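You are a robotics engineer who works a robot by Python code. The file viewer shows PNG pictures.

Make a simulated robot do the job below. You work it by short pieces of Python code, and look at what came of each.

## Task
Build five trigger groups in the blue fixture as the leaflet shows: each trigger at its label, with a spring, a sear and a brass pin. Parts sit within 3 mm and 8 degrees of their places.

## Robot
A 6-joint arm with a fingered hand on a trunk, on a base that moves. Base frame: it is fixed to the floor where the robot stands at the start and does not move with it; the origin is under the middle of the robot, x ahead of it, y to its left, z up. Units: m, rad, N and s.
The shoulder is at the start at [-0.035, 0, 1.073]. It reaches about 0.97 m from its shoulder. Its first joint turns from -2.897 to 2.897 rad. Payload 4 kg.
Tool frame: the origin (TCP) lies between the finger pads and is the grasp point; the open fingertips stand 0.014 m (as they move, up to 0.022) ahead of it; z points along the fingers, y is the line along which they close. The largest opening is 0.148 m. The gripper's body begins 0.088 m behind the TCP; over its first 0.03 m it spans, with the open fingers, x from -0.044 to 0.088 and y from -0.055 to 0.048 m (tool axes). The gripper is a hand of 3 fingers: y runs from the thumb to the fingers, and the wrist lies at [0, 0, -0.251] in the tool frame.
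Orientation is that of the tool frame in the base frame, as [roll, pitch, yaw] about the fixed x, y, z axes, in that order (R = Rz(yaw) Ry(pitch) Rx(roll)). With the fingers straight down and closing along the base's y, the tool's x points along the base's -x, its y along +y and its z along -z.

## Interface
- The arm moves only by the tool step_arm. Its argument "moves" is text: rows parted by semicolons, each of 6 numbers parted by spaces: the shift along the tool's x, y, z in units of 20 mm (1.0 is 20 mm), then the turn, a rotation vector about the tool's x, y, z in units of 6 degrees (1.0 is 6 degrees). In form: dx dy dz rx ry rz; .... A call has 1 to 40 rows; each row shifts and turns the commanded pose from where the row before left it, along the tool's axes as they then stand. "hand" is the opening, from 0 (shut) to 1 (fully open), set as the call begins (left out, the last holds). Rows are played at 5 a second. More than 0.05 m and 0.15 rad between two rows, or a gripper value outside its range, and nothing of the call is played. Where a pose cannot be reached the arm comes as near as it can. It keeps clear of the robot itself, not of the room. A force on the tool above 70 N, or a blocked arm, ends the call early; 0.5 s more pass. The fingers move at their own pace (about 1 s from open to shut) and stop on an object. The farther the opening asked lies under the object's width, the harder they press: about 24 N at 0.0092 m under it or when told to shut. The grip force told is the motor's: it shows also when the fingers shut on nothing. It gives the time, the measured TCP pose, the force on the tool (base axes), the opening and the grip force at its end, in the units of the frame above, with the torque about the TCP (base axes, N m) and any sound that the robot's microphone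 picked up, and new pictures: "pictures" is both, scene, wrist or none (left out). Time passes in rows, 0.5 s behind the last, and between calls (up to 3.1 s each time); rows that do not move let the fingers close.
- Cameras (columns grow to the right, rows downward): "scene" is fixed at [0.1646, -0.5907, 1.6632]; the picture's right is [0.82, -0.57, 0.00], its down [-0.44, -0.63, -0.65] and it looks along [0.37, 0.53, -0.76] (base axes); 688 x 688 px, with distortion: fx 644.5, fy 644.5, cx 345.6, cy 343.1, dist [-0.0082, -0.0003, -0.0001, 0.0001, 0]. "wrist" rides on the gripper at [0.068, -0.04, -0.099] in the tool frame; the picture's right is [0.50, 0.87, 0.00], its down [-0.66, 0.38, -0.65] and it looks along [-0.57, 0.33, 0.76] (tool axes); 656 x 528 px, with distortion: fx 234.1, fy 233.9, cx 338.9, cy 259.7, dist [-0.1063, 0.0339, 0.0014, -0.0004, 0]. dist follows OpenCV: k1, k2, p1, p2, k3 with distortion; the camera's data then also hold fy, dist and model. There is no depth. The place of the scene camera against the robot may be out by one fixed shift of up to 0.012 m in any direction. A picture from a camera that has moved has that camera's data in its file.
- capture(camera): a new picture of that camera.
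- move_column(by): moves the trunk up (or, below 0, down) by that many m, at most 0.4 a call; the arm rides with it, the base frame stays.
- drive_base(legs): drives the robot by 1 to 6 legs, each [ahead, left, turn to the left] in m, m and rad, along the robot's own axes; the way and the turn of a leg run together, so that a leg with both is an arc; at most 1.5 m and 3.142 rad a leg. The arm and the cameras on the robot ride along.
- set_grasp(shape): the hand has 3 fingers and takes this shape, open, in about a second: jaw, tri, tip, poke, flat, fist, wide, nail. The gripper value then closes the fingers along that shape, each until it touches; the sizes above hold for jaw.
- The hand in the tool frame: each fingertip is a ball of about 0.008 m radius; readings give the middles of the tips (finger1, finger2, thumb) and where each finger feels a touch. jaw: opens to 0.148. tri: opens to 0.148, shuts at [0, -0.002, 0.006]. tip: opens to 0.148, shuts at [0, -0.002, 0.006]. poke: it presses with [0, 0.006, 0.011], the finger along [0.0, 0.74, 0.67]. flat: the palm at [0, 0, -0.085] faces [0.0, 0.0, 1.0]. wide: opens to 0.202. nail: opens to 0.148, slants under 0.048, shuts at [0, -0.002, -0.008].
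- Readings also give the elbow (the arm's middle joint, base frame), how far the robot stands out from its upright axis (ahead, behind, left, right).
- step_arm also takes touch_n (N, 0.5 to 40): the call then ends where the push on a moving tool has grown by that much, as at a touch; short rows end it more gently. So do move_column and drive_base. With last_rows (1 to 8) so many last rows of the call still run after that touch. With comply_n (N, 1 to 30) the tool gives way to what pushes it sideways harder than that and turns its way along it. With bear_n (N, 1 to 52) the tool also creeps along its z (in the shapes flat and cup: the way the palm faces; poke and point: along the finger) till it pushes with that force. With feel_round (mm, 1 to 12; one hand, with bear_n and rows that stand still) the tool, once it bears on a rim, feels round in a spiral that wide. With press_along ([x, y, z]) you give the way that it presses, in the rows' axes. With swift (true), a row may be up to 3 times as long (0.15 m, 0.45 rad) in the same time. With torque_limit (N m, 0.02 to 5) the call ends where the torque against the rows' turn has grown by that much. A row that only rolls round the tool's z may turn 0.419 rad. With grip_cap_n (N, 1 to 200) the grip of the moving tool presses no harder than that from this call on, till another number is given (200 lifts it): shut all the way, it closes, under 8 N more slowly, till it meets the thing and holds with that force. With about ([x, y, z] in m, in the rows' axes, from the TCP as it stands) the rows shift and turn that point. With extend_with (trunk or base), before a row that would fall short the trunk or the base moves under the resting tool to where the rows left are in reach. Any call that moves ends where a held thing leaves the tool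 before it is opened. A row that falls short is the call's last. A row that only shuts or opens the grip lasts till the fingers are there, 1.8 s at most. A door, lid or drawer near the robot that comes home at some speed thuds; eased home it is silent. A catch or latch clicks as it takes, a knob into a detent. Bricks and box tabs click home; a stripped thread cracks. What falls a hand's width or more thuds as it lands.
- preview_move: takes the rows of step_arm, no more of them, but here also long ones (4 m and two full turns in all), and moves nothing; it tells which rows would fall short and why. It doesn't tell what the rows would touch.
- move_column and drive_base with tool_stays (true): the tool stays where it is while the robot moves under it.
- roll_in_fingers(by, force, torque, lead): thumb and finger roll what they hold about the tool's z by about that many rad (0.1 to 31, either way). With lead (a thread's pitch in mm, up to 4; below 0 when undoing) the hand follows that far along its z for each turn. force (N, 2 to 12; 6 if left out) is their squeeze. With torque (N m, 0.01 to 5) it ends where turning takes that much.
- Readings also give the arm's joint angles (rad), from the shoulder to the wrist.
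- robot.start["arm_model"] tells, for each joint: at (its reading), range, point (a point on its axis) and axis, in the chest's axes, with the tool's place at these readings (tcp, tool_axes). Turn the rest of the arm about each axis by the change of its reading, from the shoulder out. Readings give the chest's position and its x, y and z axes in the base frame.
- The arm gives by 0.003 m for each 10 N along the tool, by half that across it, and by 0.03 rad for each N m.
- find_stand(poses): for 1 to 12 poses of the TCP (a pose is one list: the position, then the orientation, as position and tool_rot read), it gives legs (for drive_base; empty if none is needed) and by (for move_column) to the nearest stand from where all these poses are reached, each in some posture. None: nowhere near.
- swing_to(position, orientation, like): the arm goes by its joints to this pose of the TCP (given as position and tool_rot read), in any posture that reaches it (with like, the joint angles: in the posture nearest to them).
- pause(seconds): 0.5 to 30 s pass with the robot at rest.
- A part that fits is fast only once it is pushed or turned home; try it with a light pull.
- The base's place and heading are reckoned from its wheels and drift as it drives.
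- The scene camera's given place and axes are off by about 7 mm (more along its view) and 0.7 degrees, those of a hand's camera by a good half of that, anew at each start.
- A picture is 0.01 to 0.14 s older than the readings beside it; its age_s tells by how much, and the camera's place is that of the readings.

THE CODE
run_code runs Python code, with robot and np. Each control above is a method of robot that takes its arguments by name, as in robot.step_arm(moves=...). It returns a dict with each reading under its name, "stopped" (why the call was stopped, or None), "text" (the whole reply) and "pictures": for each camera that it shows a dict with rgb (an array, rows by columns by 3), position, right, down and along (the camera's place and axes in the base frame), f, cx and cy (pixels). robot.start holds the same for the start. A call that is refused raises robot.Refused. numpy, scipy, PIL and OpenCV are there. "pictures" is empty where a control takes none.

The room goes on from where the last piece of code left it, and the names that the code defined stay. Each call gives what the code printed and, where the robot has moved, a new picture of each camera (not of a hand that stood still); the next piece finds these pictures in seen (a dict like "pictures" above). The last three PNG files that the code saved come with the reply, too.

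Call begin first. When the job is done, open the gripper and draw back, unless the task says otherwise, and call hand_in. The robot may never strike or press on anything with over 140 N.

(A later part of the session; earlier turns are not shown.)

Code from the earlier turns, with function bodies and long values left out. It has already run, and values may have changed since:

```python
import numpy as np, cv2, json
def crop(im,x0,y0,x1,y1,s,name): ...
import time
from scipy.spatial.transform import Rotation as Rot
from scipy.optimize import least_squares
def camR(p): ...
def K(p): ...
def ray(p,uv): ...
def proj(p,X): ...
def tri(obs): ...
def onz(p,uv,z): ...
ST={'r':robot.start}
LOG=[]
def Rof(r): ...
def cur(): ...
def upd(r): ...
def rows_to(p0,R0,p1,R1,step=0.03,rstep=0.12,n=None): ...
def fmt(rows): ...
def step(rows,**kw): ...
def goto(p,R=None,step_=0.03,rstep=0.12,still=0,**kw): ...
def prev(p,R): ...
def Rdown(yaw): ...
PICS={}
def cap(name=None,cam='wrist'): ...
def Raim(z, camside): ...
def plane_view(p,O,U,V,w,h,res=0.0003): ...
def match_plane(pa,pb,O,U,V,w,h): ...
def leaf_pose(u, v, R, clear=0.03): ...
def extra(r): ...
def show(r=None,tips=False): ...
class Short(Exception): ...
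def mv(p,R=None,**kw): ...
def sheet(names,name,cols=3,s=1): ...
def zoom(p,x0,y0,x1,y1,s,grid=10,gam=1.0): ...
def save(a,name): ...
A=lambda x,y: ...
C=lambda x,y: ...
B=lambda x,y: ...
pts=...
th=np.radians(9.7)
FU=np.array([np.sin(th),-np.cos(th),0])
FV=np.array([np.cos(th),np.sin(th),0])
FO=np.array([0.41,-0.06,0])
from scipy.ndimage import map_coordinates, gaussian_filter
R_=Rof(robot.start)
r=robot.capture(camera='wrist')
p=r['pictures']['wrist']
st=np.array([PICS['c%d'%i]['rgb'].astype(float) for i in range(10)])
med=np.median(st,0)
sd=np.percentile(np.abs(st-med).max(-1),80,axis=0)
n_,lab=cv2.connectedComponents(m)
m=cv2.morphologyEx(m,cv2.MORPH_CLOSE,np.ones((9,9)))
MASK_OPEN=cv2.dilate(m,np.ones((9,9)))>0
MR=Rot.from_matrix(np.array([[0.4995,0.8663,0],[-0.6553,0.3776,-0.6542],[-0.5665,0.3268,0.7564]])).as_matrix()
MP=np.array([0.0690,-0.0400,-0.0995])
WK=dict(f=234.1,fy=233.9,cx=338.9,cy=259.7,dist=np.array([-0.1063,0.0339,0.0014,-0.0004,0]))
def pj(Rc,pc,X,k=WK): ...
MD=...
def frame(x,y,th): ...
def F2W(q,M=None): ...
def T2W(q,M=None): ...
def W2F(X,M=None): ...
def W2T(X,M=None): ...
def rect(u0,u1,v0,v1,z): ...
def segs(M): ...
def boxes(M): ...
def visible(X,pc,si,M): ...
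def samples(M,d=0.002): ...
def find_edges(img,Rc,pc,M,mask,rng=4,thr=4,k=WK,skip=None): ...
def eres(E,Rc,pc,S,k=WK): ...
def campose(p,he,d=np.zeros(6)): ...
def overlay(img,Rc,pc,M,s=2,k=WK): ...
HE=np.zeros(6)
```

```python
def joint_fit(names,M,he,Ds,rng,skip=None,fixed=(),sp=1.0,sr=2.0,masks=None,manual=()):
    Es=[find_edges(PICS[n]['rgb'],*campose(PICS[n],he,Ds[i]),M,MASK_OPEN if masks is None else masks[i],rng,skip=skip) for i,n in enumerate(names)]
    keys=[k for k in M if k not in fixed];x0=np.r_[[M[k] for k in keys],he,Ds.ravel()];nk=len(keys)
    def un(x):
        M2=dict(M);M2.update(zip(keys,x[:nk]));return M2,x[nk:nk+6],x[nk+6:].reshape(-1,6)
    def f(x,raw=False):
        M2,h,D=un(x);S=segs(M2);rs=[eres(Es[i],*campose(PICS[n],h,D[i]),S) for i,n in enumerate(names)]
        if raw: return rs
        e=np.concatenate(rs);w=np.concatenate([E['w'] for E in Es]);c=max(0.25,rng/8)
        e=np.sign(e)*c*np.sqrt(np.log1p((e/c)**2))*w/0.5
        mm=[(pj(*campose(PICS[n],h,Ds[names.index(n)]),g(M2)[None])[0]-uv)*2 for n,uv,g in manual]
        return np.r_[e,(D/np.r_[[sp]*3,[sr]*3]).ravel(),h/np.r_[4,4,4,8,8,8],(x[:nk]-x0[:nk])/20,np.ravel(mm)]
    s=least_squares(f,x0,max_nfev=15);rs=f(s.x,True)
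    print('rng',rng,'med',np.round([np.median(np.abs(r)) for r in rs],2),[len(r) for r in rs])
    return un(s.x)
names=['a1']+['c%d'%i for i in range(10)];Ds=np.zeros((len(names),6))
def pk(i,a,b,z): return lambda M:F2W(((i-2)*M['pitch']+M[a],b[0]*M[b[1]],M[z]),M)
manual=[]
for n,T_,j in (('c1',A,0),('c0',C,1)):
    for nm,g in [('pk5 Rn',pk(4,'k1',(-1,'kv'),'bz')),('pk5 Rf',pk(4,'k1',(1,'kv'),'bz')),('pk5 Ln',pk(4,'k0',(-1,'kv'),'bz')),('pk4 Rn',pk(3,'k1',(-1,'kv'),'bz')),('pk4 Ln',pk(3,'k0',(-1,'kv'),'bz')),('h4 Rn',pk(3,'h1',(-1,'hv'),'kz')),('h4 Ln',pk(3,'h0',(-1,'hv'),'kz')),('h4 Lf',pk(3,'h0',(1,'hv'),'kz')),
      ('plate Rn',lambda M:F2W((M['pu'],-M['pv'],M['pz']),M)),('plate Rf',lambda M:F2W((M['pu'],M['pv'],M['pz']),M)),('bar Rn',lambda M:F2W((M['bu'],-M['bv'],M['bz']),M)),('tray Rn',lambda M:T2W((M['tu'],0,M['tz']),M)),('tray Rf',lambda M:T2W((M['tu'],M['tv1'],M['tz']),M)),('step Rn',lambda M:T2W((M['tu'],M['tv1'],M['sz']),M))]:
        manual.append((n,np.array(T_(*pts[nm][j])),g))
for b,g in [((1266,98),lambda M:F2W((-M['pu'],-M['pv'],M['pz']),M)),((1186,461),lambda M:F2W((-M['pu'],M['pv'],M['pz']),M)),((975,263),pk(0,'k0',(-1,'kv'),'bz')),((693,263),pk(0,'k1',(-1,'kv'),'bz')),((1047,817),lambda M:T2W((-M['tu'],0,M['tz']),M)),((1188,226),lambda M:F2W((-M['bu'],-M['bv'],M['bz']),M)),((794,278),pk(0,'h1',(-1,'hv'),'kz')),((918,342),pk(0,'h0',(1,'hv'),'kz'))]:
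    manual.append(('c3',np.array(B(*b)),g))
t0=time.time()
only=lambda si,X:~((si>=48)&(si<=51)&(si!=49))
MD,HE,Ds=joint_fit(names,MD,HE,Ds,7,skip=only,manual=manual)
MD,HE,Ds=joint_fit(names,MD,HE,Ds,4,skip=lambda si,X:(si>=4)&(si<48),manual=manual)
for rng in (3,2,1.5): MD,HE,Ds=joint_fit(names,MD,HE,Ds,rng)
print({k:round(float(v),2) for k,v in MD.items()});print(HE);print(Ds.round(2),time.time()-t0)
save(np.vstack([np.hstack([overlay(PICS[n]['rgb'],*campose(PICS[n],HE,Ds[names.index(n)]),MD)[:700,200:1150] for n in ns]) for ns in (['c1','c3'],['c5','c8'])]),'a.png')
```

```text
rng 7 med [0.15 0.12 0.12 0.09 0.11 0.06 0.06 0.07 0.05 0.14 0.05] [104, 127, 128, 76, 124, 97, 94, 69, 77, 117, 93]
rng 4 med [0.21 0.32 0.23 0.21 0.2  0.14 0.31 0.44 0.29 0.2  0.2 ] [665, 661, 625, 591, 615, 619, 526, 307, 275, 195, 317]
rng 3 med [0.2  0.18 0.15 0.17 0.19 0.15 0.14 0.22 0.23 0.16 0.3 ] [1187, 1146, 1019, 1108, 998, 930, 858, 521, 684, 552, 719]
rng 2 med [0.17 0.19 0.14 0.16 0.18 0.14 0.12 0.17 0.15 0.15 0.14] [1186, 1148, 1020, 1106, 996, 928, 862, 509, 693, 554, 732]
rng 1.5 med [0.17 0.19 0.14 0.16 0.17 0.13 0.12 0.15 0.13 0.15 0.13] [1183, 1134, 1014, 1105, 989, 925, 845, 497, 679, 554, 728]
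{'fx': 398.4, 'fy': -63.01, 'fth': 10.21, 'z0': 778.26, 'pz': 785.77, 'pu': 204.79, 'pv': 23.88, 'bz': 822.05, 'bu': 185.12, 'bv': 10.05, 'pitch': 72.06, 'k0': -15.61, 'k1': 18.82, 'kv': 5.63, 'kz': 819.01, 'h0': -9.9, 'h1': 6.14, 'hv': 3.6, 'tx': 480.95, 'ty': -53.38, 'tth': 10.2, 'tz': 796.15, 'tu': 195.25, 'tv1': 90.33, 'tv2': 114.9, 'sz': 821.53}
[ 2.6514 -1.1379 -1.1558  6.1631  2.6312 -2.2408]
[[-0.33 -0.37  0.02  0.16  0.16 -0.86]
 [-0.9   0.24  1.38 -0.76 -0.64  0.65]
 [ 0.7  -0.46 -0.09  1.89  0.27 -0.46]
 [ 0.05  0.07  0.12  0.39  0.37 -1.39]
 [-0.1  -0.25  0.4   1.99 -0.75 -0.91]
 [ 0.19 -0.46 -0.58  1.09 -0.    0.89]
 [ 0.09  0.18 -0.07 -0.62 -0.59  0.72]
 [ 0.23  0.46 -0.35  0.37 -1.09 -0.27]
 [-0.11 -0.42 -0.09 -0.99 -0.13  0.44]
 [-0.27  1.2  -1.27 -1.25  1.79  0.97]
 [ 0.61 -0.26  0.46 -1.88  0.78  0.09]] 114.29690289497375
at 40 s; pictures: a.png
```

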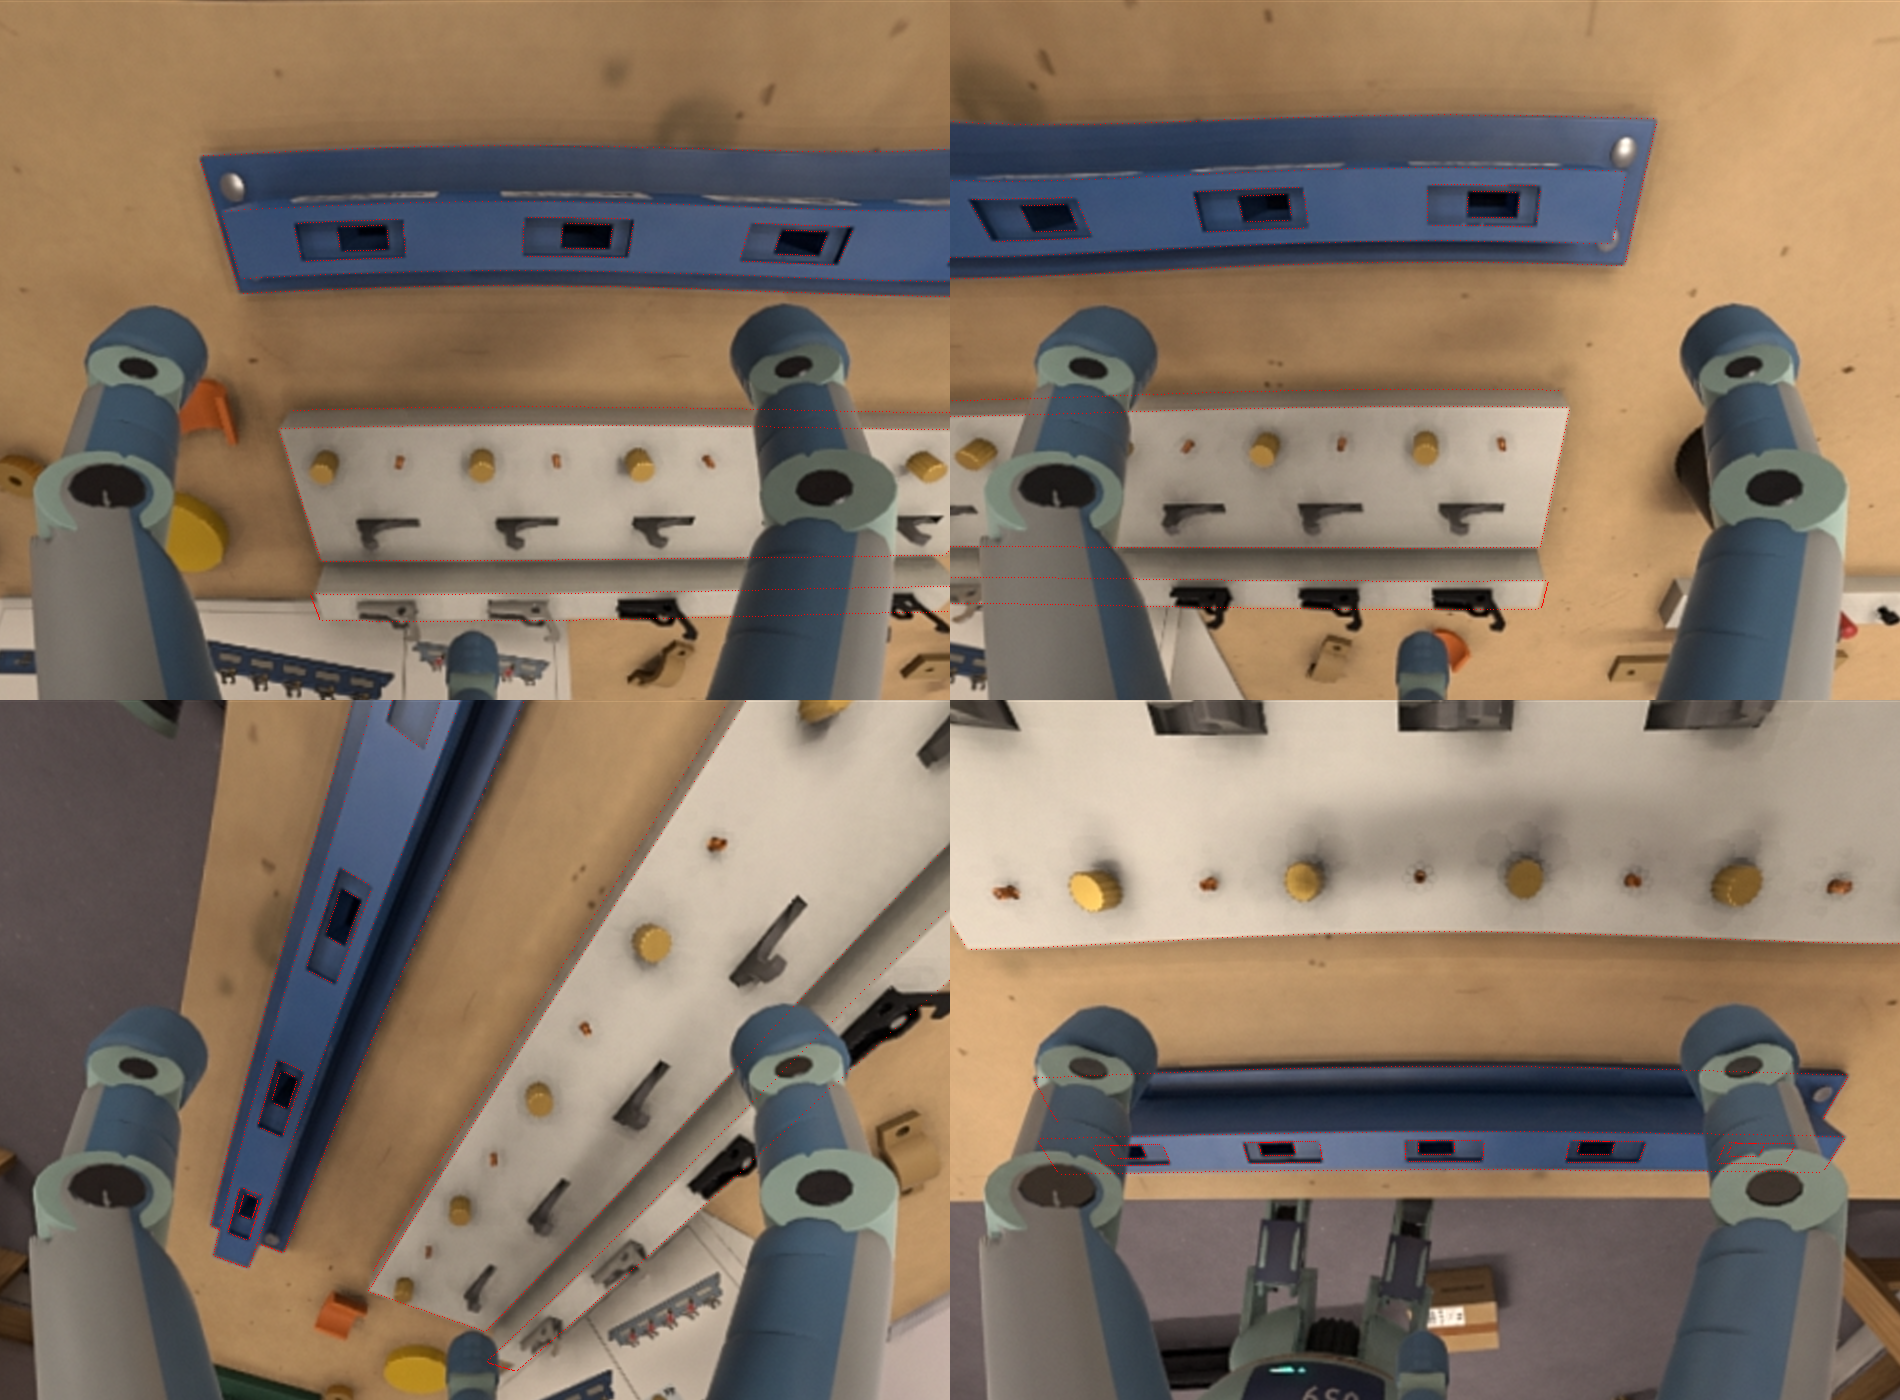

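```python
TH=np.radians(MD['fth'])
RG=Rdown(TH-np.pi/2)
mv([0.46,-0.02,0.93],Rdown(np.radians(-160)));mv([0.46,-0.02,0.93],RG);show(tips=True)
def hand(w,n=5,**kw): return step([[0]*6]*n,hand=w,**kw)
ims=[]
for sh in ('tip','nail','jaw'):
    upd(robot.set_grasp(shape=sh))
    for h in (0.3,0.15,0.08,0.0):
        r=hand(h,5,grip_cap_n=8);print(sh,h,r['width'],r['gripper_force'],r['fingertips'],r['position'],extra(r))
        p=cap('%s%.2f'%(sh,h));ims.append(zoom(p,220,150,460,390,2,grid=20))
sheet(ims,'a.png',4)
```

```text
t 46.2 p [0.4581, -0.0192, 0.9283] rot [3.142, -0.005, 1.752] F [0.01, -0.17, 0.06] T [0.01, 0.01, -0.01] w 0.1481 gf 0.0 stop None 
   tips [[0.0708, 0.0407, 0.0057], [-0.071, 0.0407, 0.0061], [0.0, -0.0826, 0.0054]] q [0.045, 0.328, 0.0, 1.812, 0.016, 0.834, -0.234]
tip 0.3 0.0446 0.1 [[0.0263, 0.0145, 0.0057], [-0.0256, 0.0149, 0.006], [0.0, -0.0308, 0.0063]] [0.4581, -0.0193, 0.9283] {}
tip 0.15 0.0218 0.2 [[0.0172, 0.01, 0.006], [-0.0156, 0.0086, 0.0061], [0.0001, -0.0188, 0.0063]] [0.4581, -0.0193, 0.9283] {}
tip 0.08 0.0133 0.0 [[0.0128, 0.0071, 0.0058], [-0.0122, 0.0066, 0.0058], [-0.0003, -0.0145, 0.0046]] [0.4581, -0.0193, 0.9283] {}
tip 0.0 0.0002 8.3 [[0.0065, 0.0028, 0.0054], [-0.0064, 0.0027, 0.0074], [0.0004, -0.0067, 0.0056]] [0.4581, -0.0193, 0.9283] {}
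nail 0.3 0.047 0.1 [[0.0265, 0.0148, -0.0091], [-0.0256, 0.0159, -0.008], [0.0, -0.0291, -0.0078]] [0.458, -0.0193, 0.9283] {}
nail 0.15 0.022 0.0 [[0.0168, 0.0096, -0.0078], [-0.015, 0.0089, -0.0083], [-0.0002, -0.019, -0.0071]] [0.4581, -0.0193, 0.9283] {}
nail 0.08 0.0121 0.1 [[0.0111, 0.0074, -0.0095], [-0.0122, 0.0065, -0.0069], [0.0005, -0.0138, -0.008]] [0.458, -0.0193, 0.9283] {}
nail 0.0 0.0001 7.5 [[0.0061, 0.0054, -0.0087], [-0.0068, 0.0033, -0.0076], [0.0001, -0.0069, -0.0078]] [0.4581, -0.0193, 0.9283] {}
jaw 0.3 0.0446 0.0 [[0.0263, 0.0146, 0.0059], [-0.0263, 0.0144, 0.0065], [-0.0009, -0.0298, 0.0064]] [0.4581, -0.0193, 0.9283] {}
jaw 0.15 0.0202 0.2 [[0.0161, 0.0091, 0.0055], [-0.0158, 0.0084, 0.0063], [0.0006, -0.0191, 0.0062]] [0.4581, -0.0193, 0.9283] {}
jaw 0.08 0.0122 0.0 [[0.0118, 0.0074, 0.0057], [-0.0121, 0.0068, 0.0059], [-0.0001, -0.0142, 0.0064]] [0.4581, -0.0193, 0.9283] {}
jaw 0.0 0.0002 7.9 [[0.0055, 0.0036, 0.0073], [-0.0055, 0.0027, 0.0072], [0.0001, -0.006, 0.0073]] [0.4581, -0.0193, 0.9283] {}
at 74 s; pictures: scene, wrist, a.png
```

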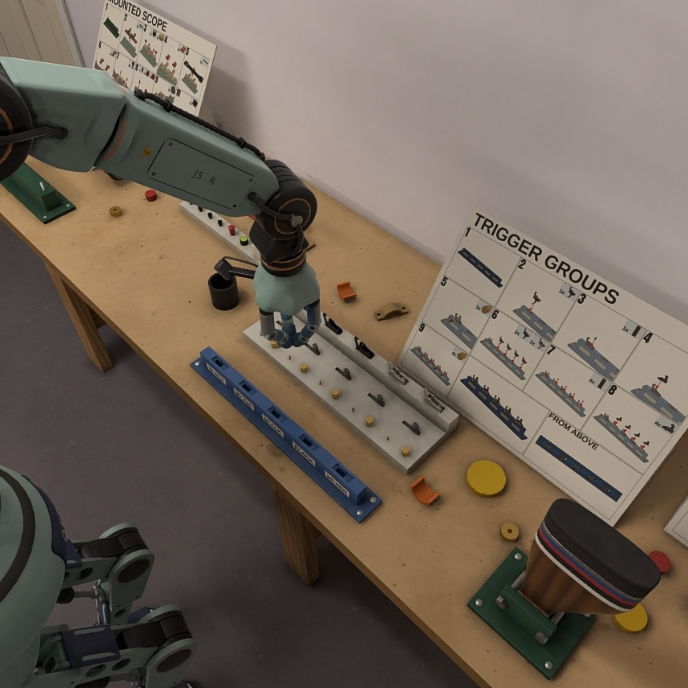

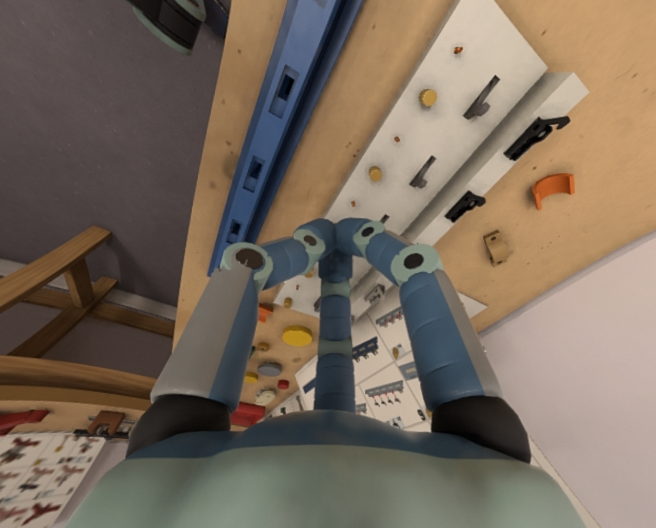

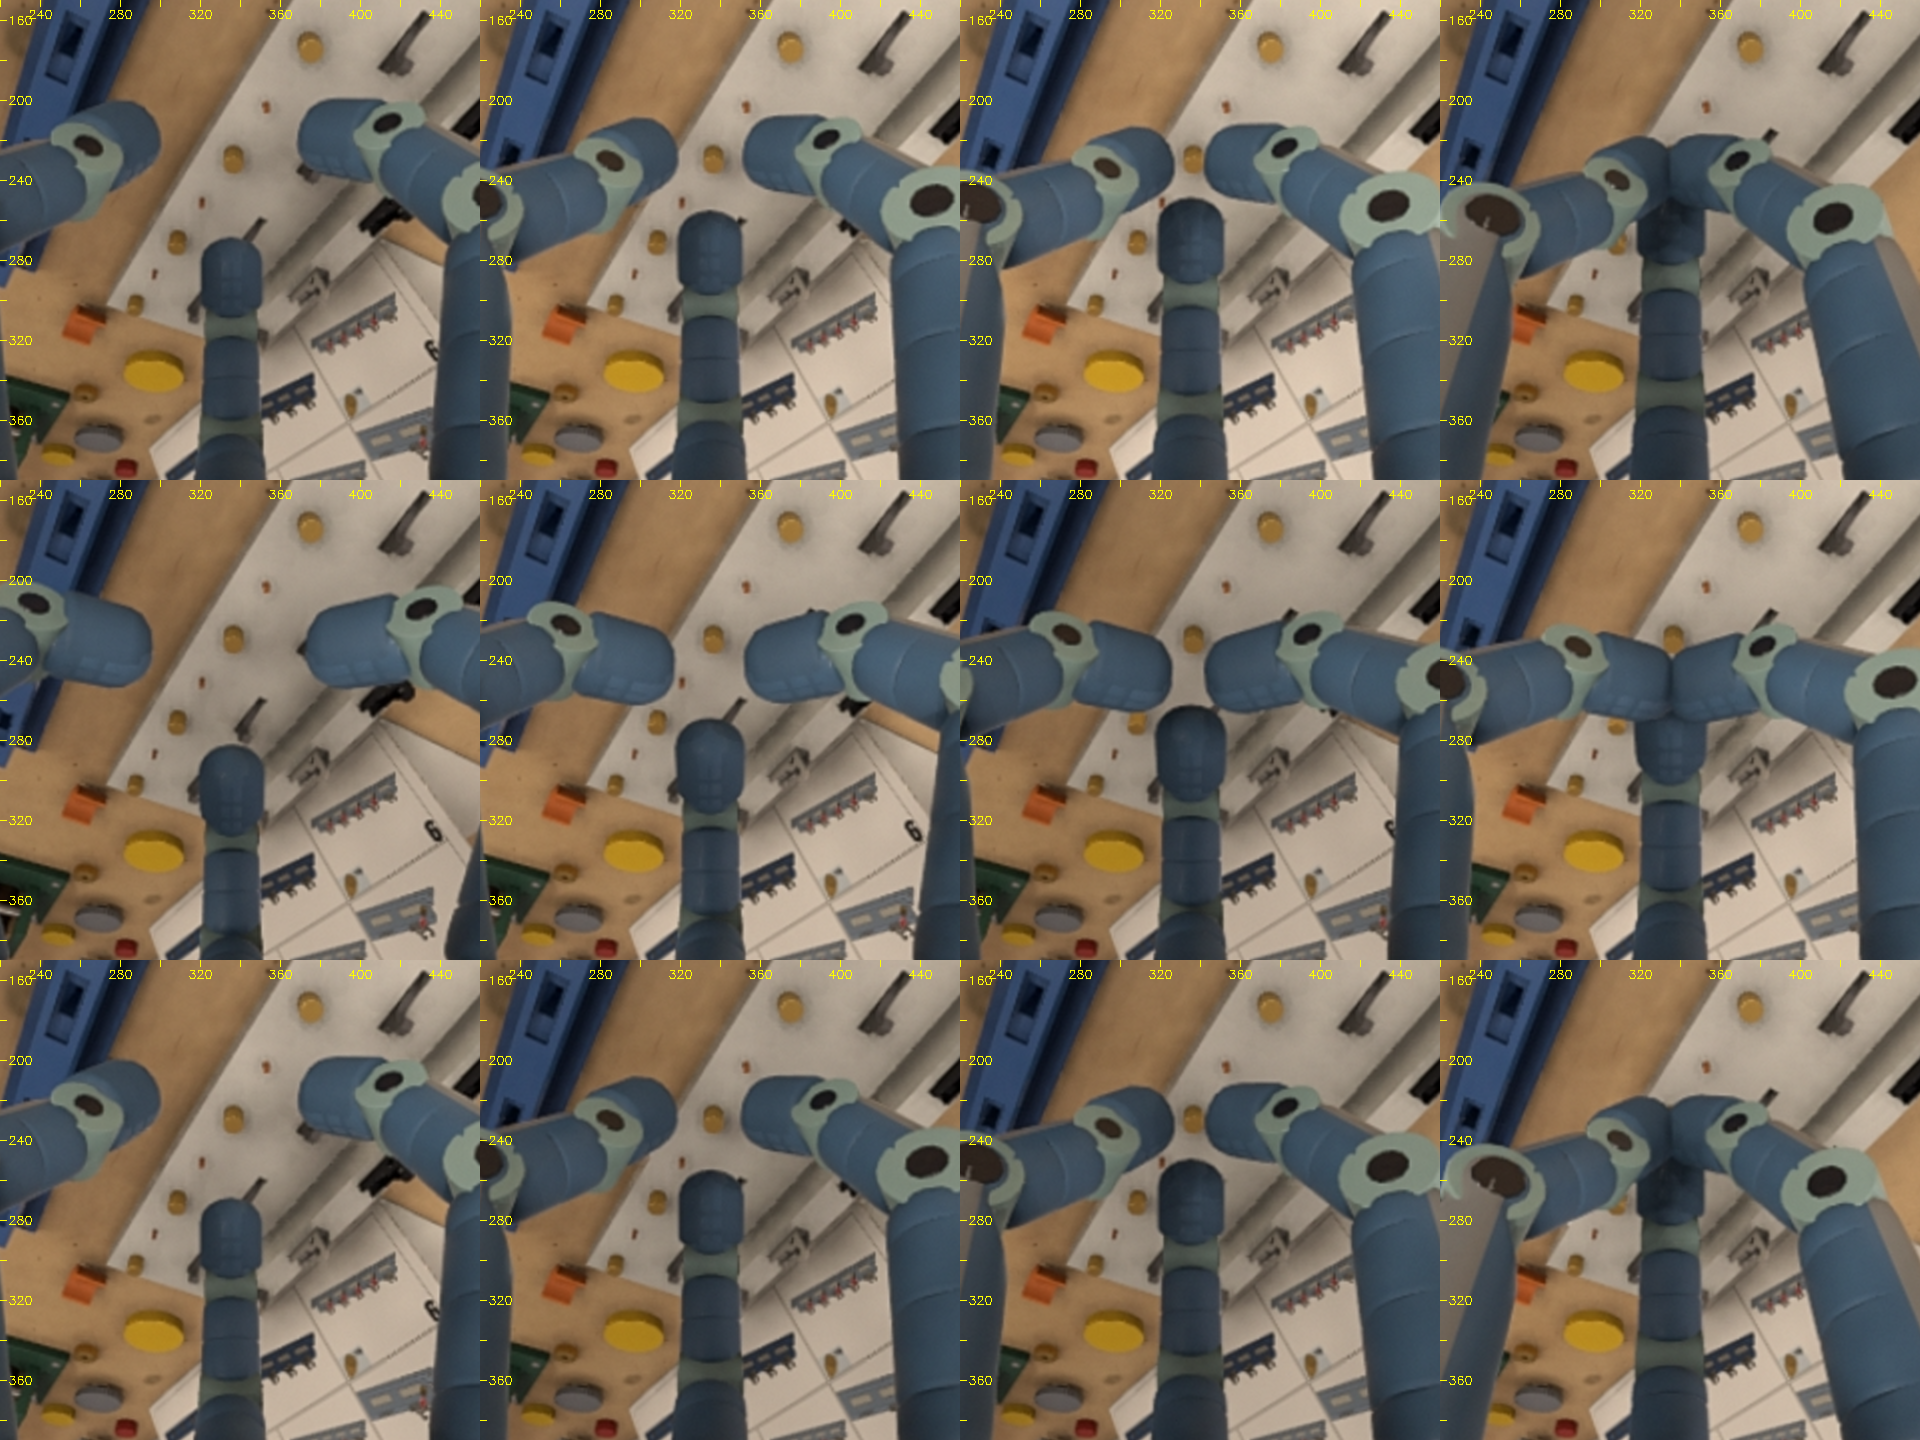

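```python
AM=robot.start['arm_model'];JI=[0,1,3,4,5,6]
def chest(r=None):
    r=r or ST['r'];return np.array(r['chest position']),Rot.from_matrix(np.array(r['chest axes']).T).as_matrix()
def fk(q,ch=None,pts=False):
    cp,cR=ch or chest();R=np.eye(3);t=np.zeros(3);J=[]
    for i in JI:
        ax=np.array(AM['axis'][i]);ax=ax/np.linalg.norm(ax);pt=np.array(AM['point'][i])
        J.append(cp+cR@(R@pt+t))
        Ri=Rot.from_rotvec(ax*(q[i]-AM['at'][i])).as_matrix();t=t+R@(pt-Ri@pt);R=R@Ri
    P=cp+cR@(R@np.array(AM['tcp'])+t);Rt=cR@R@Rot.from_matrix(np.array(AM['tool_axes']).T).as_matrix()
    return (P,Rt,J) if pts else (P,Rt)
def ik(P,R,q0=None,ch=None):
    q0=np.array(q0 if q0 is not None else ST['r']['joint angles'],float)
    def f(x):
        q=q0.copy();q[JI]=x;p,r=fk(q,ch);return np.r_[(p-P)*5,Rot.from_matrix(r@R.T).as_rotvec()]
    s=least_squares(f,q0[JI],method='lm');q=q0.copy();q[JI]=s.x;return q,np.linalg.norm(s.fun)
def inlim(q): return all(AM['range'][i][0]+0.03<q[i]<AM['range'][i][1]-0.03 for i in JI)
for l in LOG[::6]:
    P_,R_=fk(l['joint angles'],chest(l));print((P_-l['position'])*1000,Rot.from_matrix(R_@Rof(l).T).as_rotvec()*1000)
FU=np.array([np.sin(TH),-np.cos(TH),0]);FV=np.array([np.cos(TH),np.sin(TH),0]);EZ=np.array([0,0,1.])
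def Rcam(down,head=0,roll=0):
    h=FV*np.cos(head)-FU*np.sin(head);z=h*np.cos(down)-EZ*np.sin(down)
    return Raim(z,-h*np.sin(down)-EZ*np.cos(down))@Rot.from_euler('z',roll).as_matrix()
for down in (50,35,20):
  for u in (-140,0,140):
    R_=Rcam(np.radians(down));cam=T2W((u,-10,838));P_=cam-R_@MP
    q,e=ik(P_,R_,[0.1,0.5,0,1.8,0,-0.3 if down<45 else 0.1,-1.3]);print(down,u,W2T(P_).round(0),q.round(2),round(e,4),inlim(q))
print(W2F(onz(PICS['c8'],(330,250),0.778)))
```

```text
[ 1.0131  0.6692 -0.8151] [-1.452   0.8321  4.205 ]
[-0.023  -0.74   -0.0594] [-1.0931  0.5049 -0.1707]
[ 1.2904 -0.407  -1.2483] [-2.6205 -1.5211 -1.9547]
[ 0.1448  0.0031 -2.2589] [ 0.5654 -0.6924  1.9461]
[-0.3731 -0.4535 -0.7587] [-1.4895 -0.1313 -0.2538]
[-0.2731 -0.4535 -0.7587] [-1.4895 -0.1313 -0.2538]
[-0.3731 -0.4535 -0.7587] [-1.4895 -0.1313 -0.2538]
50 -140 [-140.  115.  813.] [-0.17  0.61  0.    1.99  0.04 -0.32 -1.1 ] 0.0 True
50 0 [  0. 115. 813.] [ 0.13  0.64  0.    1.91 -0.72 -0.33 -0.57] 0.0 True
50 140 [140. 115. 813.] [ 0.38  0.74  0.    1.68  4.87 -0.4  -6.33] 0.0 False
35 -140 [-140.  117.  846.] [-0.16  0.6   0.    2.12  0.   -0.71 -1.07] 0.0 True
35 0 [  0. 117. 846.] [ 0.16  0.63  0.    2.04 -0.47 -0.68 -0.84] 0.0 True
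35 140 [140. 117. 846.] [ 0.42  0.72  0.    1.81 -0.93 -0.67 -0.53] 0.0 True
20 -140 [-140.  111.  879.] [-0.16  0.64  0.    2.22 -0.01 -1.11 -1.07] 0.0 True
20 0 [  0. 111. 879.] [ 0.19  0.66  0.    2.14 -0.4  -1.07 -0.93] 0.0 True
20 140 [140. 111. 879.] [ 0.46  0.74  0.    1.9  -0.76 -1.   -0.73] 0.0 True
[-17.9249 -62.0205 778.    ]
at 74 s; pictures: none, as the robot has not moved
```

```python
def camgo(cam,R,**kw): return mv(np.array(cam)-R@MP,R,**kw)
hand(0.03,3)
mv(T2W((-143,40,960)),Rcam(np.radians(90)));show(tips=True)
mv(T2W((-143,100,960)),Rcam(np.radians(22)),rstep=0.08);show(tips=True)
camgo(T2W((-143,-15,870)),Rcam(np.radians(22)),still=4,step_=0.015);show(tips=True);p=cap('s1')
save(zoom(p,150,0,530,260,4,gam=0.8),'a.png')
```

```text
t 78.0 p [0.4942, 0.0943, 0.961] rot [3.141, 0.0, 2.791] F [0.45, 0.5, 0.38] T [0.01, 0.02, -0.01] w 0.005 gf 0.0 stop None 
   tips [[0.0089, 0.0057, 0.0064], [-0.0092, 0.0051, 0.0059], [0.0001, -0.0098, 0.0049]] q [-0.185, 0.386, 0.0, 1.607, -0.038, 0.979, -1.014]
t 80.1 p [0.5272, 0.1006, 0.9613] rot [2.778, 0.544, 2.69] F [0.2, -0.5, -0.9] T [-0.04, 0.03, 0.0] w 0.005 gf 0.1 stop None {'out of reach, approached as far as the arm can': "row 9 (row 9: the arm can't take that pose from this posture; short by 0.004 m and 0.07 rad)"}
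Traceback (most recent call last):
  File "code20", line 5, in <module>
    mv(T2W((-143,100,960)),Rcam(np.radians(22)),rstep=0.08);show(tips=True)
    ~~^^^^^^^^^^^^^^^^^^^^^^^^^^^^^^^^^^^^^^^^^^^^^^^^^^^^^
  File "code12", line 7, in mv
    show(r); raise Short()
             ^^^^^^^^^^^^^
Short
at 80 s; pictures: scene, wrist
```

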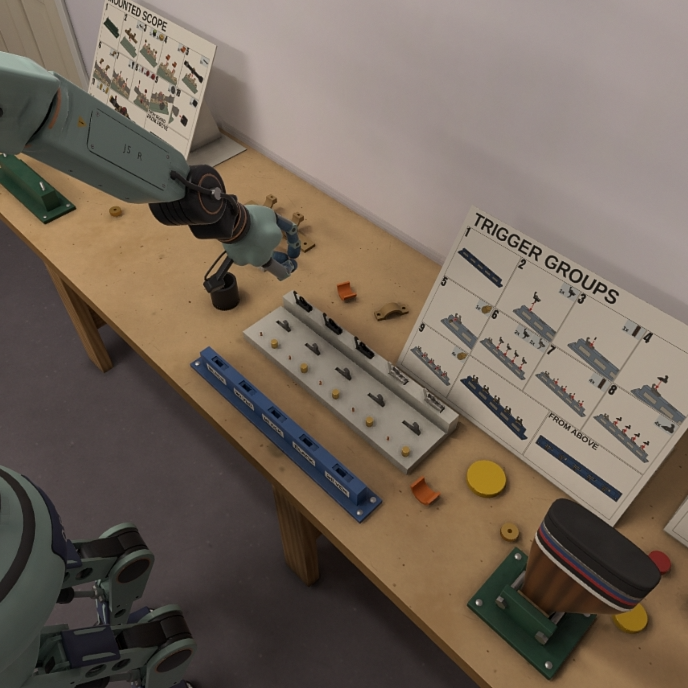

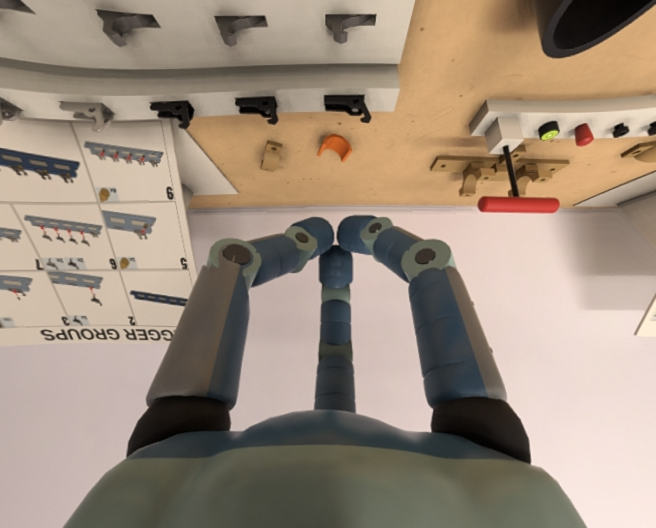

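```python
print(ST['r']['joint angles'])
def swing(P,R,q0=None,zmin=0.87,go=True):
    q,e=ik(P,R,q0);assert e<1e-4 and inlim(q),(q,e)
    qa=np.array(ST['r']['joint angles']);lows=[]
    for t in np.linspace(0,1,21):
        p_,R_=fk(qa+(q-qa)*t);lows.append([min(p_[2]-0.025,(p_+R_@MP)[2]-0.025),*p_])
    lows=np.array(lows);print('q',q.round(2),'lowest',lows[:,0].min().round(3),'box',lows[:,1:].min(0),lows[:,1:].max(0));assert lows[:,0].min()>zmin
    if go:
        r=upd(robot.swing_to(position=[float(x) for x in P],orientation=[float(x) for x in Rot.from_matrix(R).as_euler('xyz')],like=[float(x) for x in q]));show(tips=True)
        if r['stopped']: raise Short()
swing(T2W((-143,100,1000)),Rcam(np.radians(22)),[-0.16,0.6,0,2.1,0,-0.8,-1.07])
camgo(T2W((-143,-15,870)),Rcam(np.radians(22)),still=4,step_=0.015);show(tips=True);p=cap('s1')
save(zoom(p,150,0,530,260,4,gam=0.8),'a.png')
```

```text
[-0.182, 0.213, 0.0, 2.084, -0.564, 0.042, -0.499]
q [-0.18  0.27  0.    2.29  0.01 -0.77 -1.08] lowest 0.934 box [0.5271 0.0999 0.9589] [0.554  0.1318 1.    ]
t 81.6 p [0.5543, 0.1043, 1.0014] rot [2.24, 0.924, 2.314] F [-0.3, 0.3, 0.3] T [0.01, -0.01, 0.0] w 0.005 gf 0.0 stop None 
   tips [[0.0089, 0.0057, 0.0064], [-0.0092, 0.0051, 0.0059], [0.0001, -0.0098, 0.0049]] q [-0.176, 0.271, 0.0, 2.293, 0.005, -0.778, -1.07]
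t 83.9 p [0.5603, 0.1055, 0.9054] rot [2.251, 0.926, 2.325] F [0.17, -0.11, 0.24] T [0.02, -0.01, -0.01] w 0.005 gf 0.1 stop None 
   tips [[0.0089, 0.0057, 0.0064], [-0.0092, 0.0051, 0.0059], [0.0001, -0.0098, 0.0049]] q [-0.171, 0.539, 0.0, 2.25, 0.0, -0.998, -1.073]
at 84 s; pictures: scene, wrist, a.png
```

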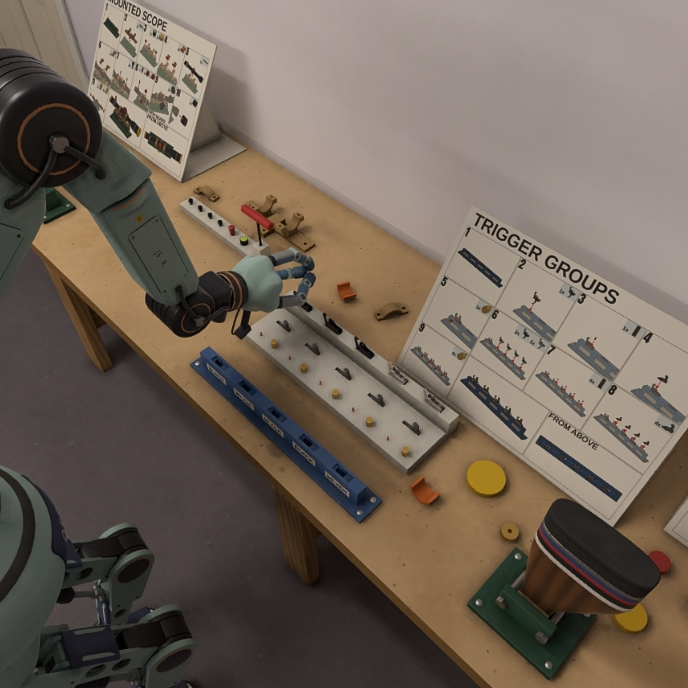

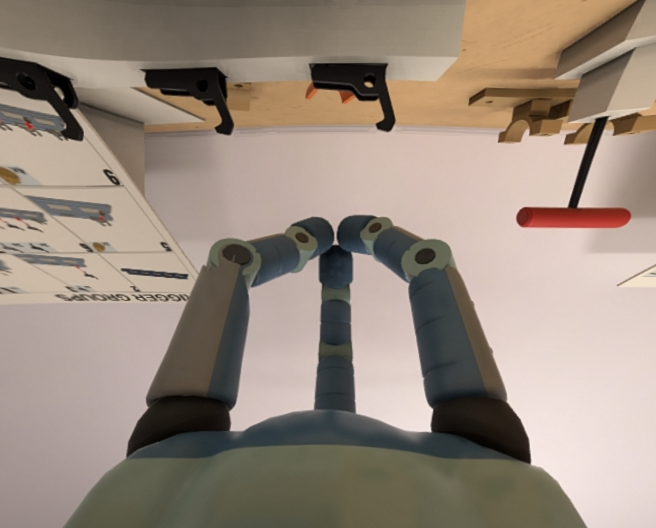

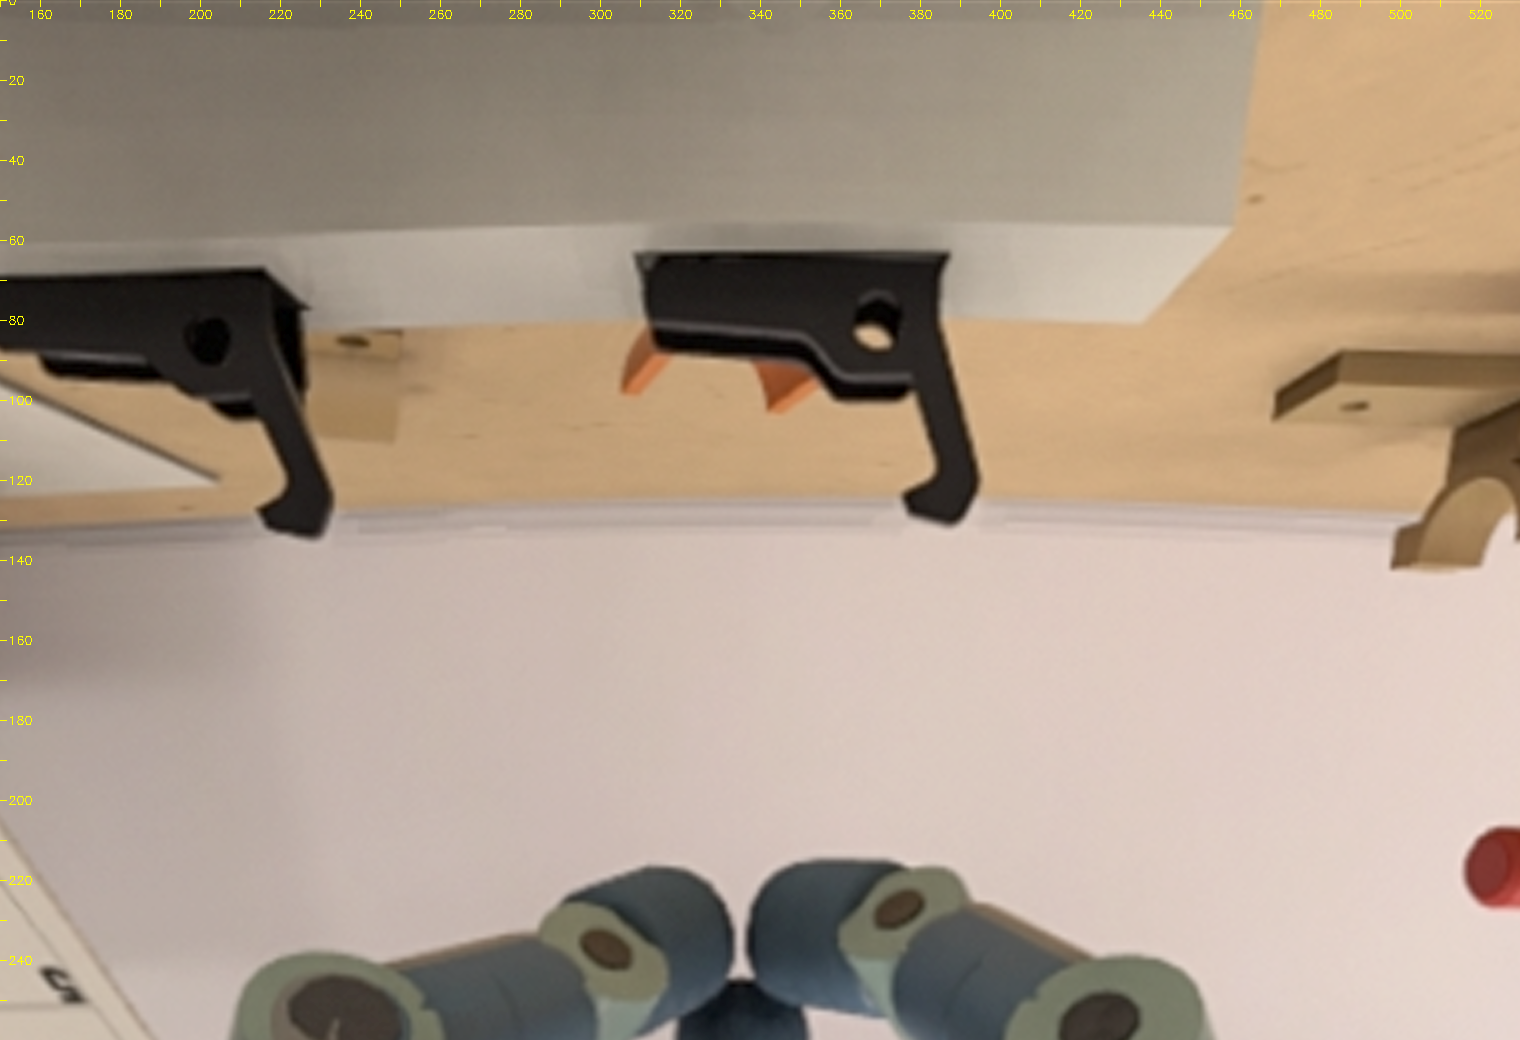

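```python
camgo(T2W((-150,-18,838)),Rcam(np.radians(22)),still=4,step_=0.01,touch_n=6);show();p=cap('s2')
save(zoom(p,190,0,470,190,5,gam=0.7)[::-1,::-1].copy(),'a.png')
camgo(T2W((-135,-60,862)),Rcam(np.radians(22)),step_=0.01)
camgo(T2W((-135,-58,852)),Rcam(np.radians(38)),still=4,step_=0.01,touch_n=6);show();p=cap('s3')
save(zoom(p,190,0,470,190,5,gam=0.7)[::-1,::-1].copy(),'b.png')
```

```text
t 86.1 p [0.5581, 0.1125, 0.8752] rot [2.244, 0.926, 2.312] F [-0.25, 0.23, 0.36] T [0.02, -0.01, -0.01] w 0.005 gf 0.1 stop None 
t 90.6 p [0.5266, 0.091, 0.8538] rot [2.565, 0.751, 2.562] F [-0.06, -0.07, -0.23] T [-0.02, -0.01, -0.04] w 0.005 gf 0.0 stop None
at 91 s; pictures: scene, wrist, a.png, b.png
```

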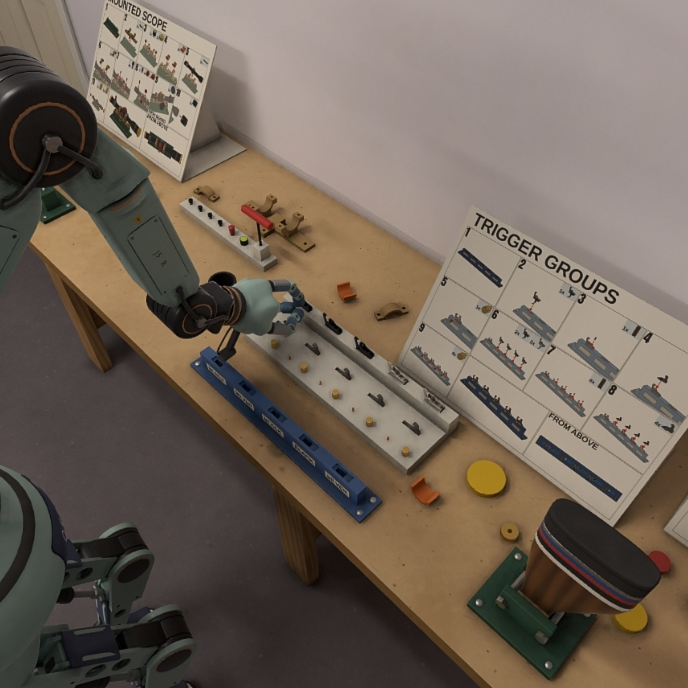

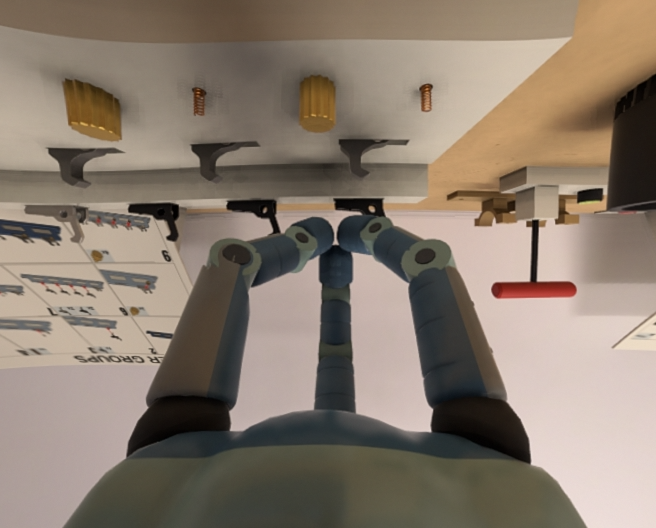

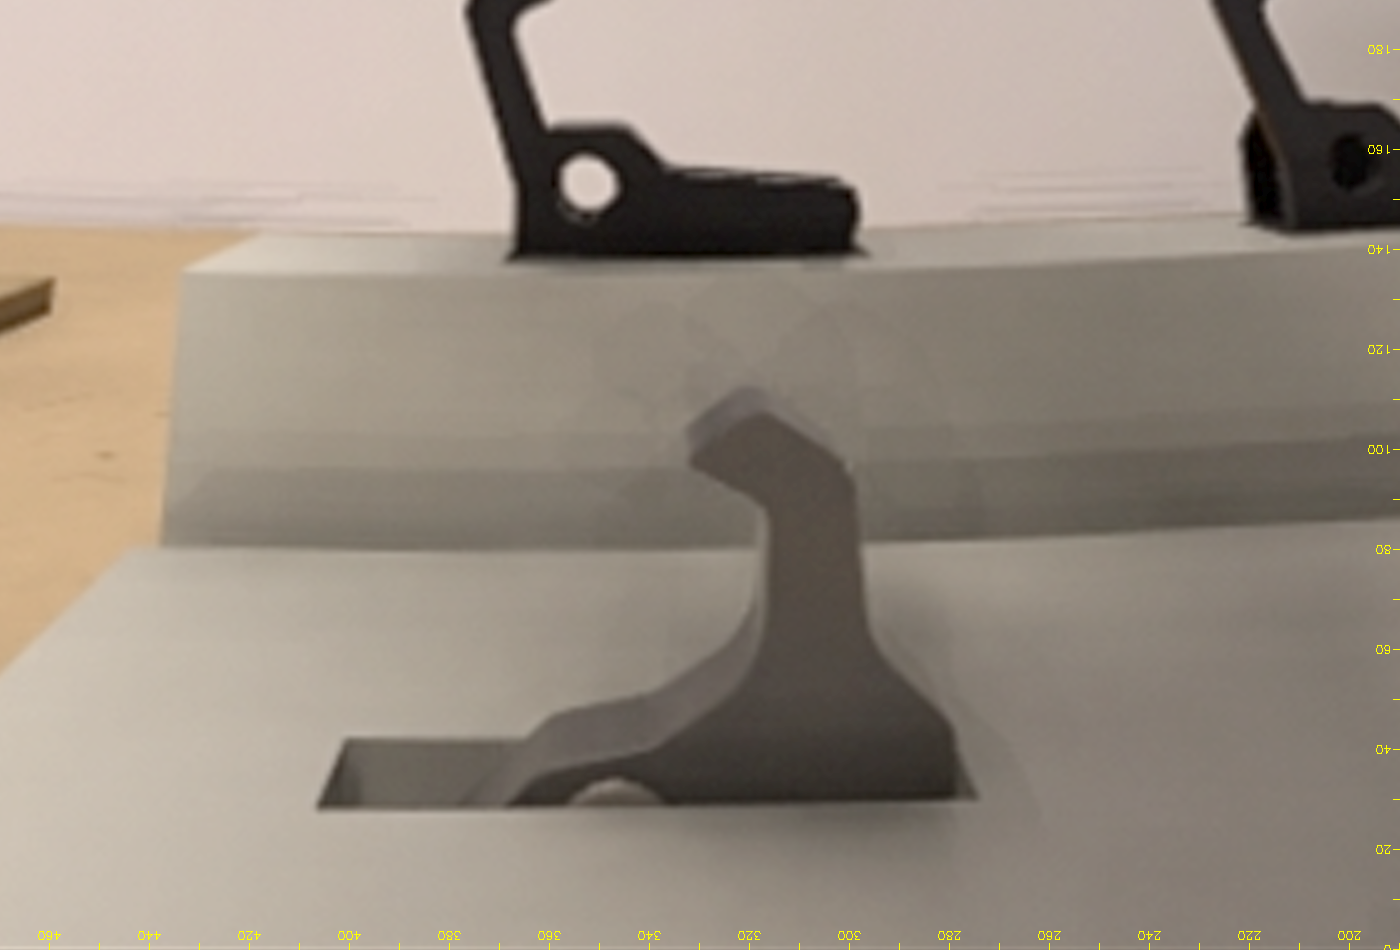

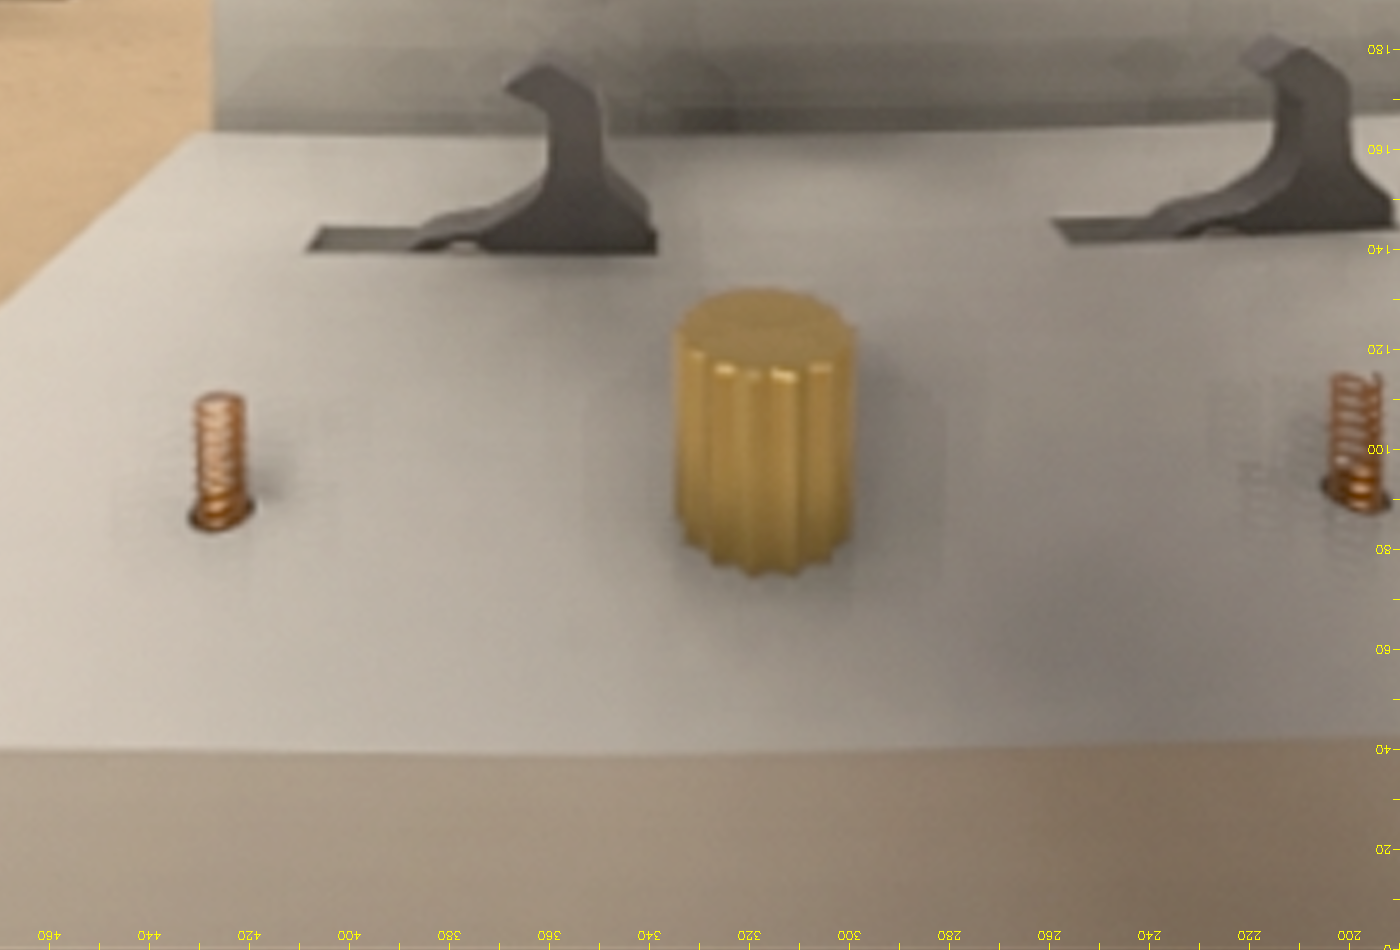

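```python
camgo(T2W((-135,-58,900)),Rcam(np.radians(30)),step_=0.015)
MD['su']=193.;MD['sz']=820.
def segs(M):
    f=rect(-M['pu'],M['pu'],-M['pv'],M['pv'],M['pz'])+rect(-M['bu'],M['bu'],-M['bv'],M['bv'],M['bz'])
    for i in range(5):
        c=(i-2)*M['pitch']
        f+=rect(c+M['k0'],c+M['k1'],-M['kv'],M['kv'],M['bz'])+rect(c+M['h0'],c+M['h1'],-M['hv'],M['hv'],M['kz'])
    tu=M['tu'];su=M['su']
    t=rect(-tu,tu,0,M['tv1'],M['tz'])+rect(-su,su,M['tv1'],M['tv2'],M['sz'])+[[(-tu,0,M['z0']),(tu,0,M['z0'])]]
    t+=[[(s*su,M['tv1'],M['tz']),(s*su,M['tv1'],M['sz'])] for s in (-1,1)]
    return np.concatenate([F2W(np.array(f),M),T2W(np.array(t),M)])
def boxes(M): return [('F',(-M['pu'],-M['pv'],M['z0']),(M['pu'],M['pv'],M['pz'])),('F',(-M['bu'],-M['bv'],M['pz']),(M['bu'],M['bv'],M['bz'])),('T',(-M['tu'],0,M['z0']),(M['tu'],M['tv2'],M['tz'])),('T',(-M['su'],M['tv1'],M['tz']),(M['su'],M['tv2'],M['sz']))]
MASK_SHUT=np.zeros((528,656),np.uint8);cv2.fillPoly(MASK_SHUT,[np.array([(0,528),(110,450),(140,380),(200,235),(285,215),(310,207),(375,205),(455,235),(515,380),(540,450),(655,528)])],1);MASK_SHUT=MASK_SHUT>0
save(np.vstack([overlay(PICS[n]['rgb'],*campose(PICS[n],HE),MD)[:480] for n in ['s1','s2','s3']]),'a.png')
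```

```text
at 92 s; pictures: scene, wrist, a.png
```

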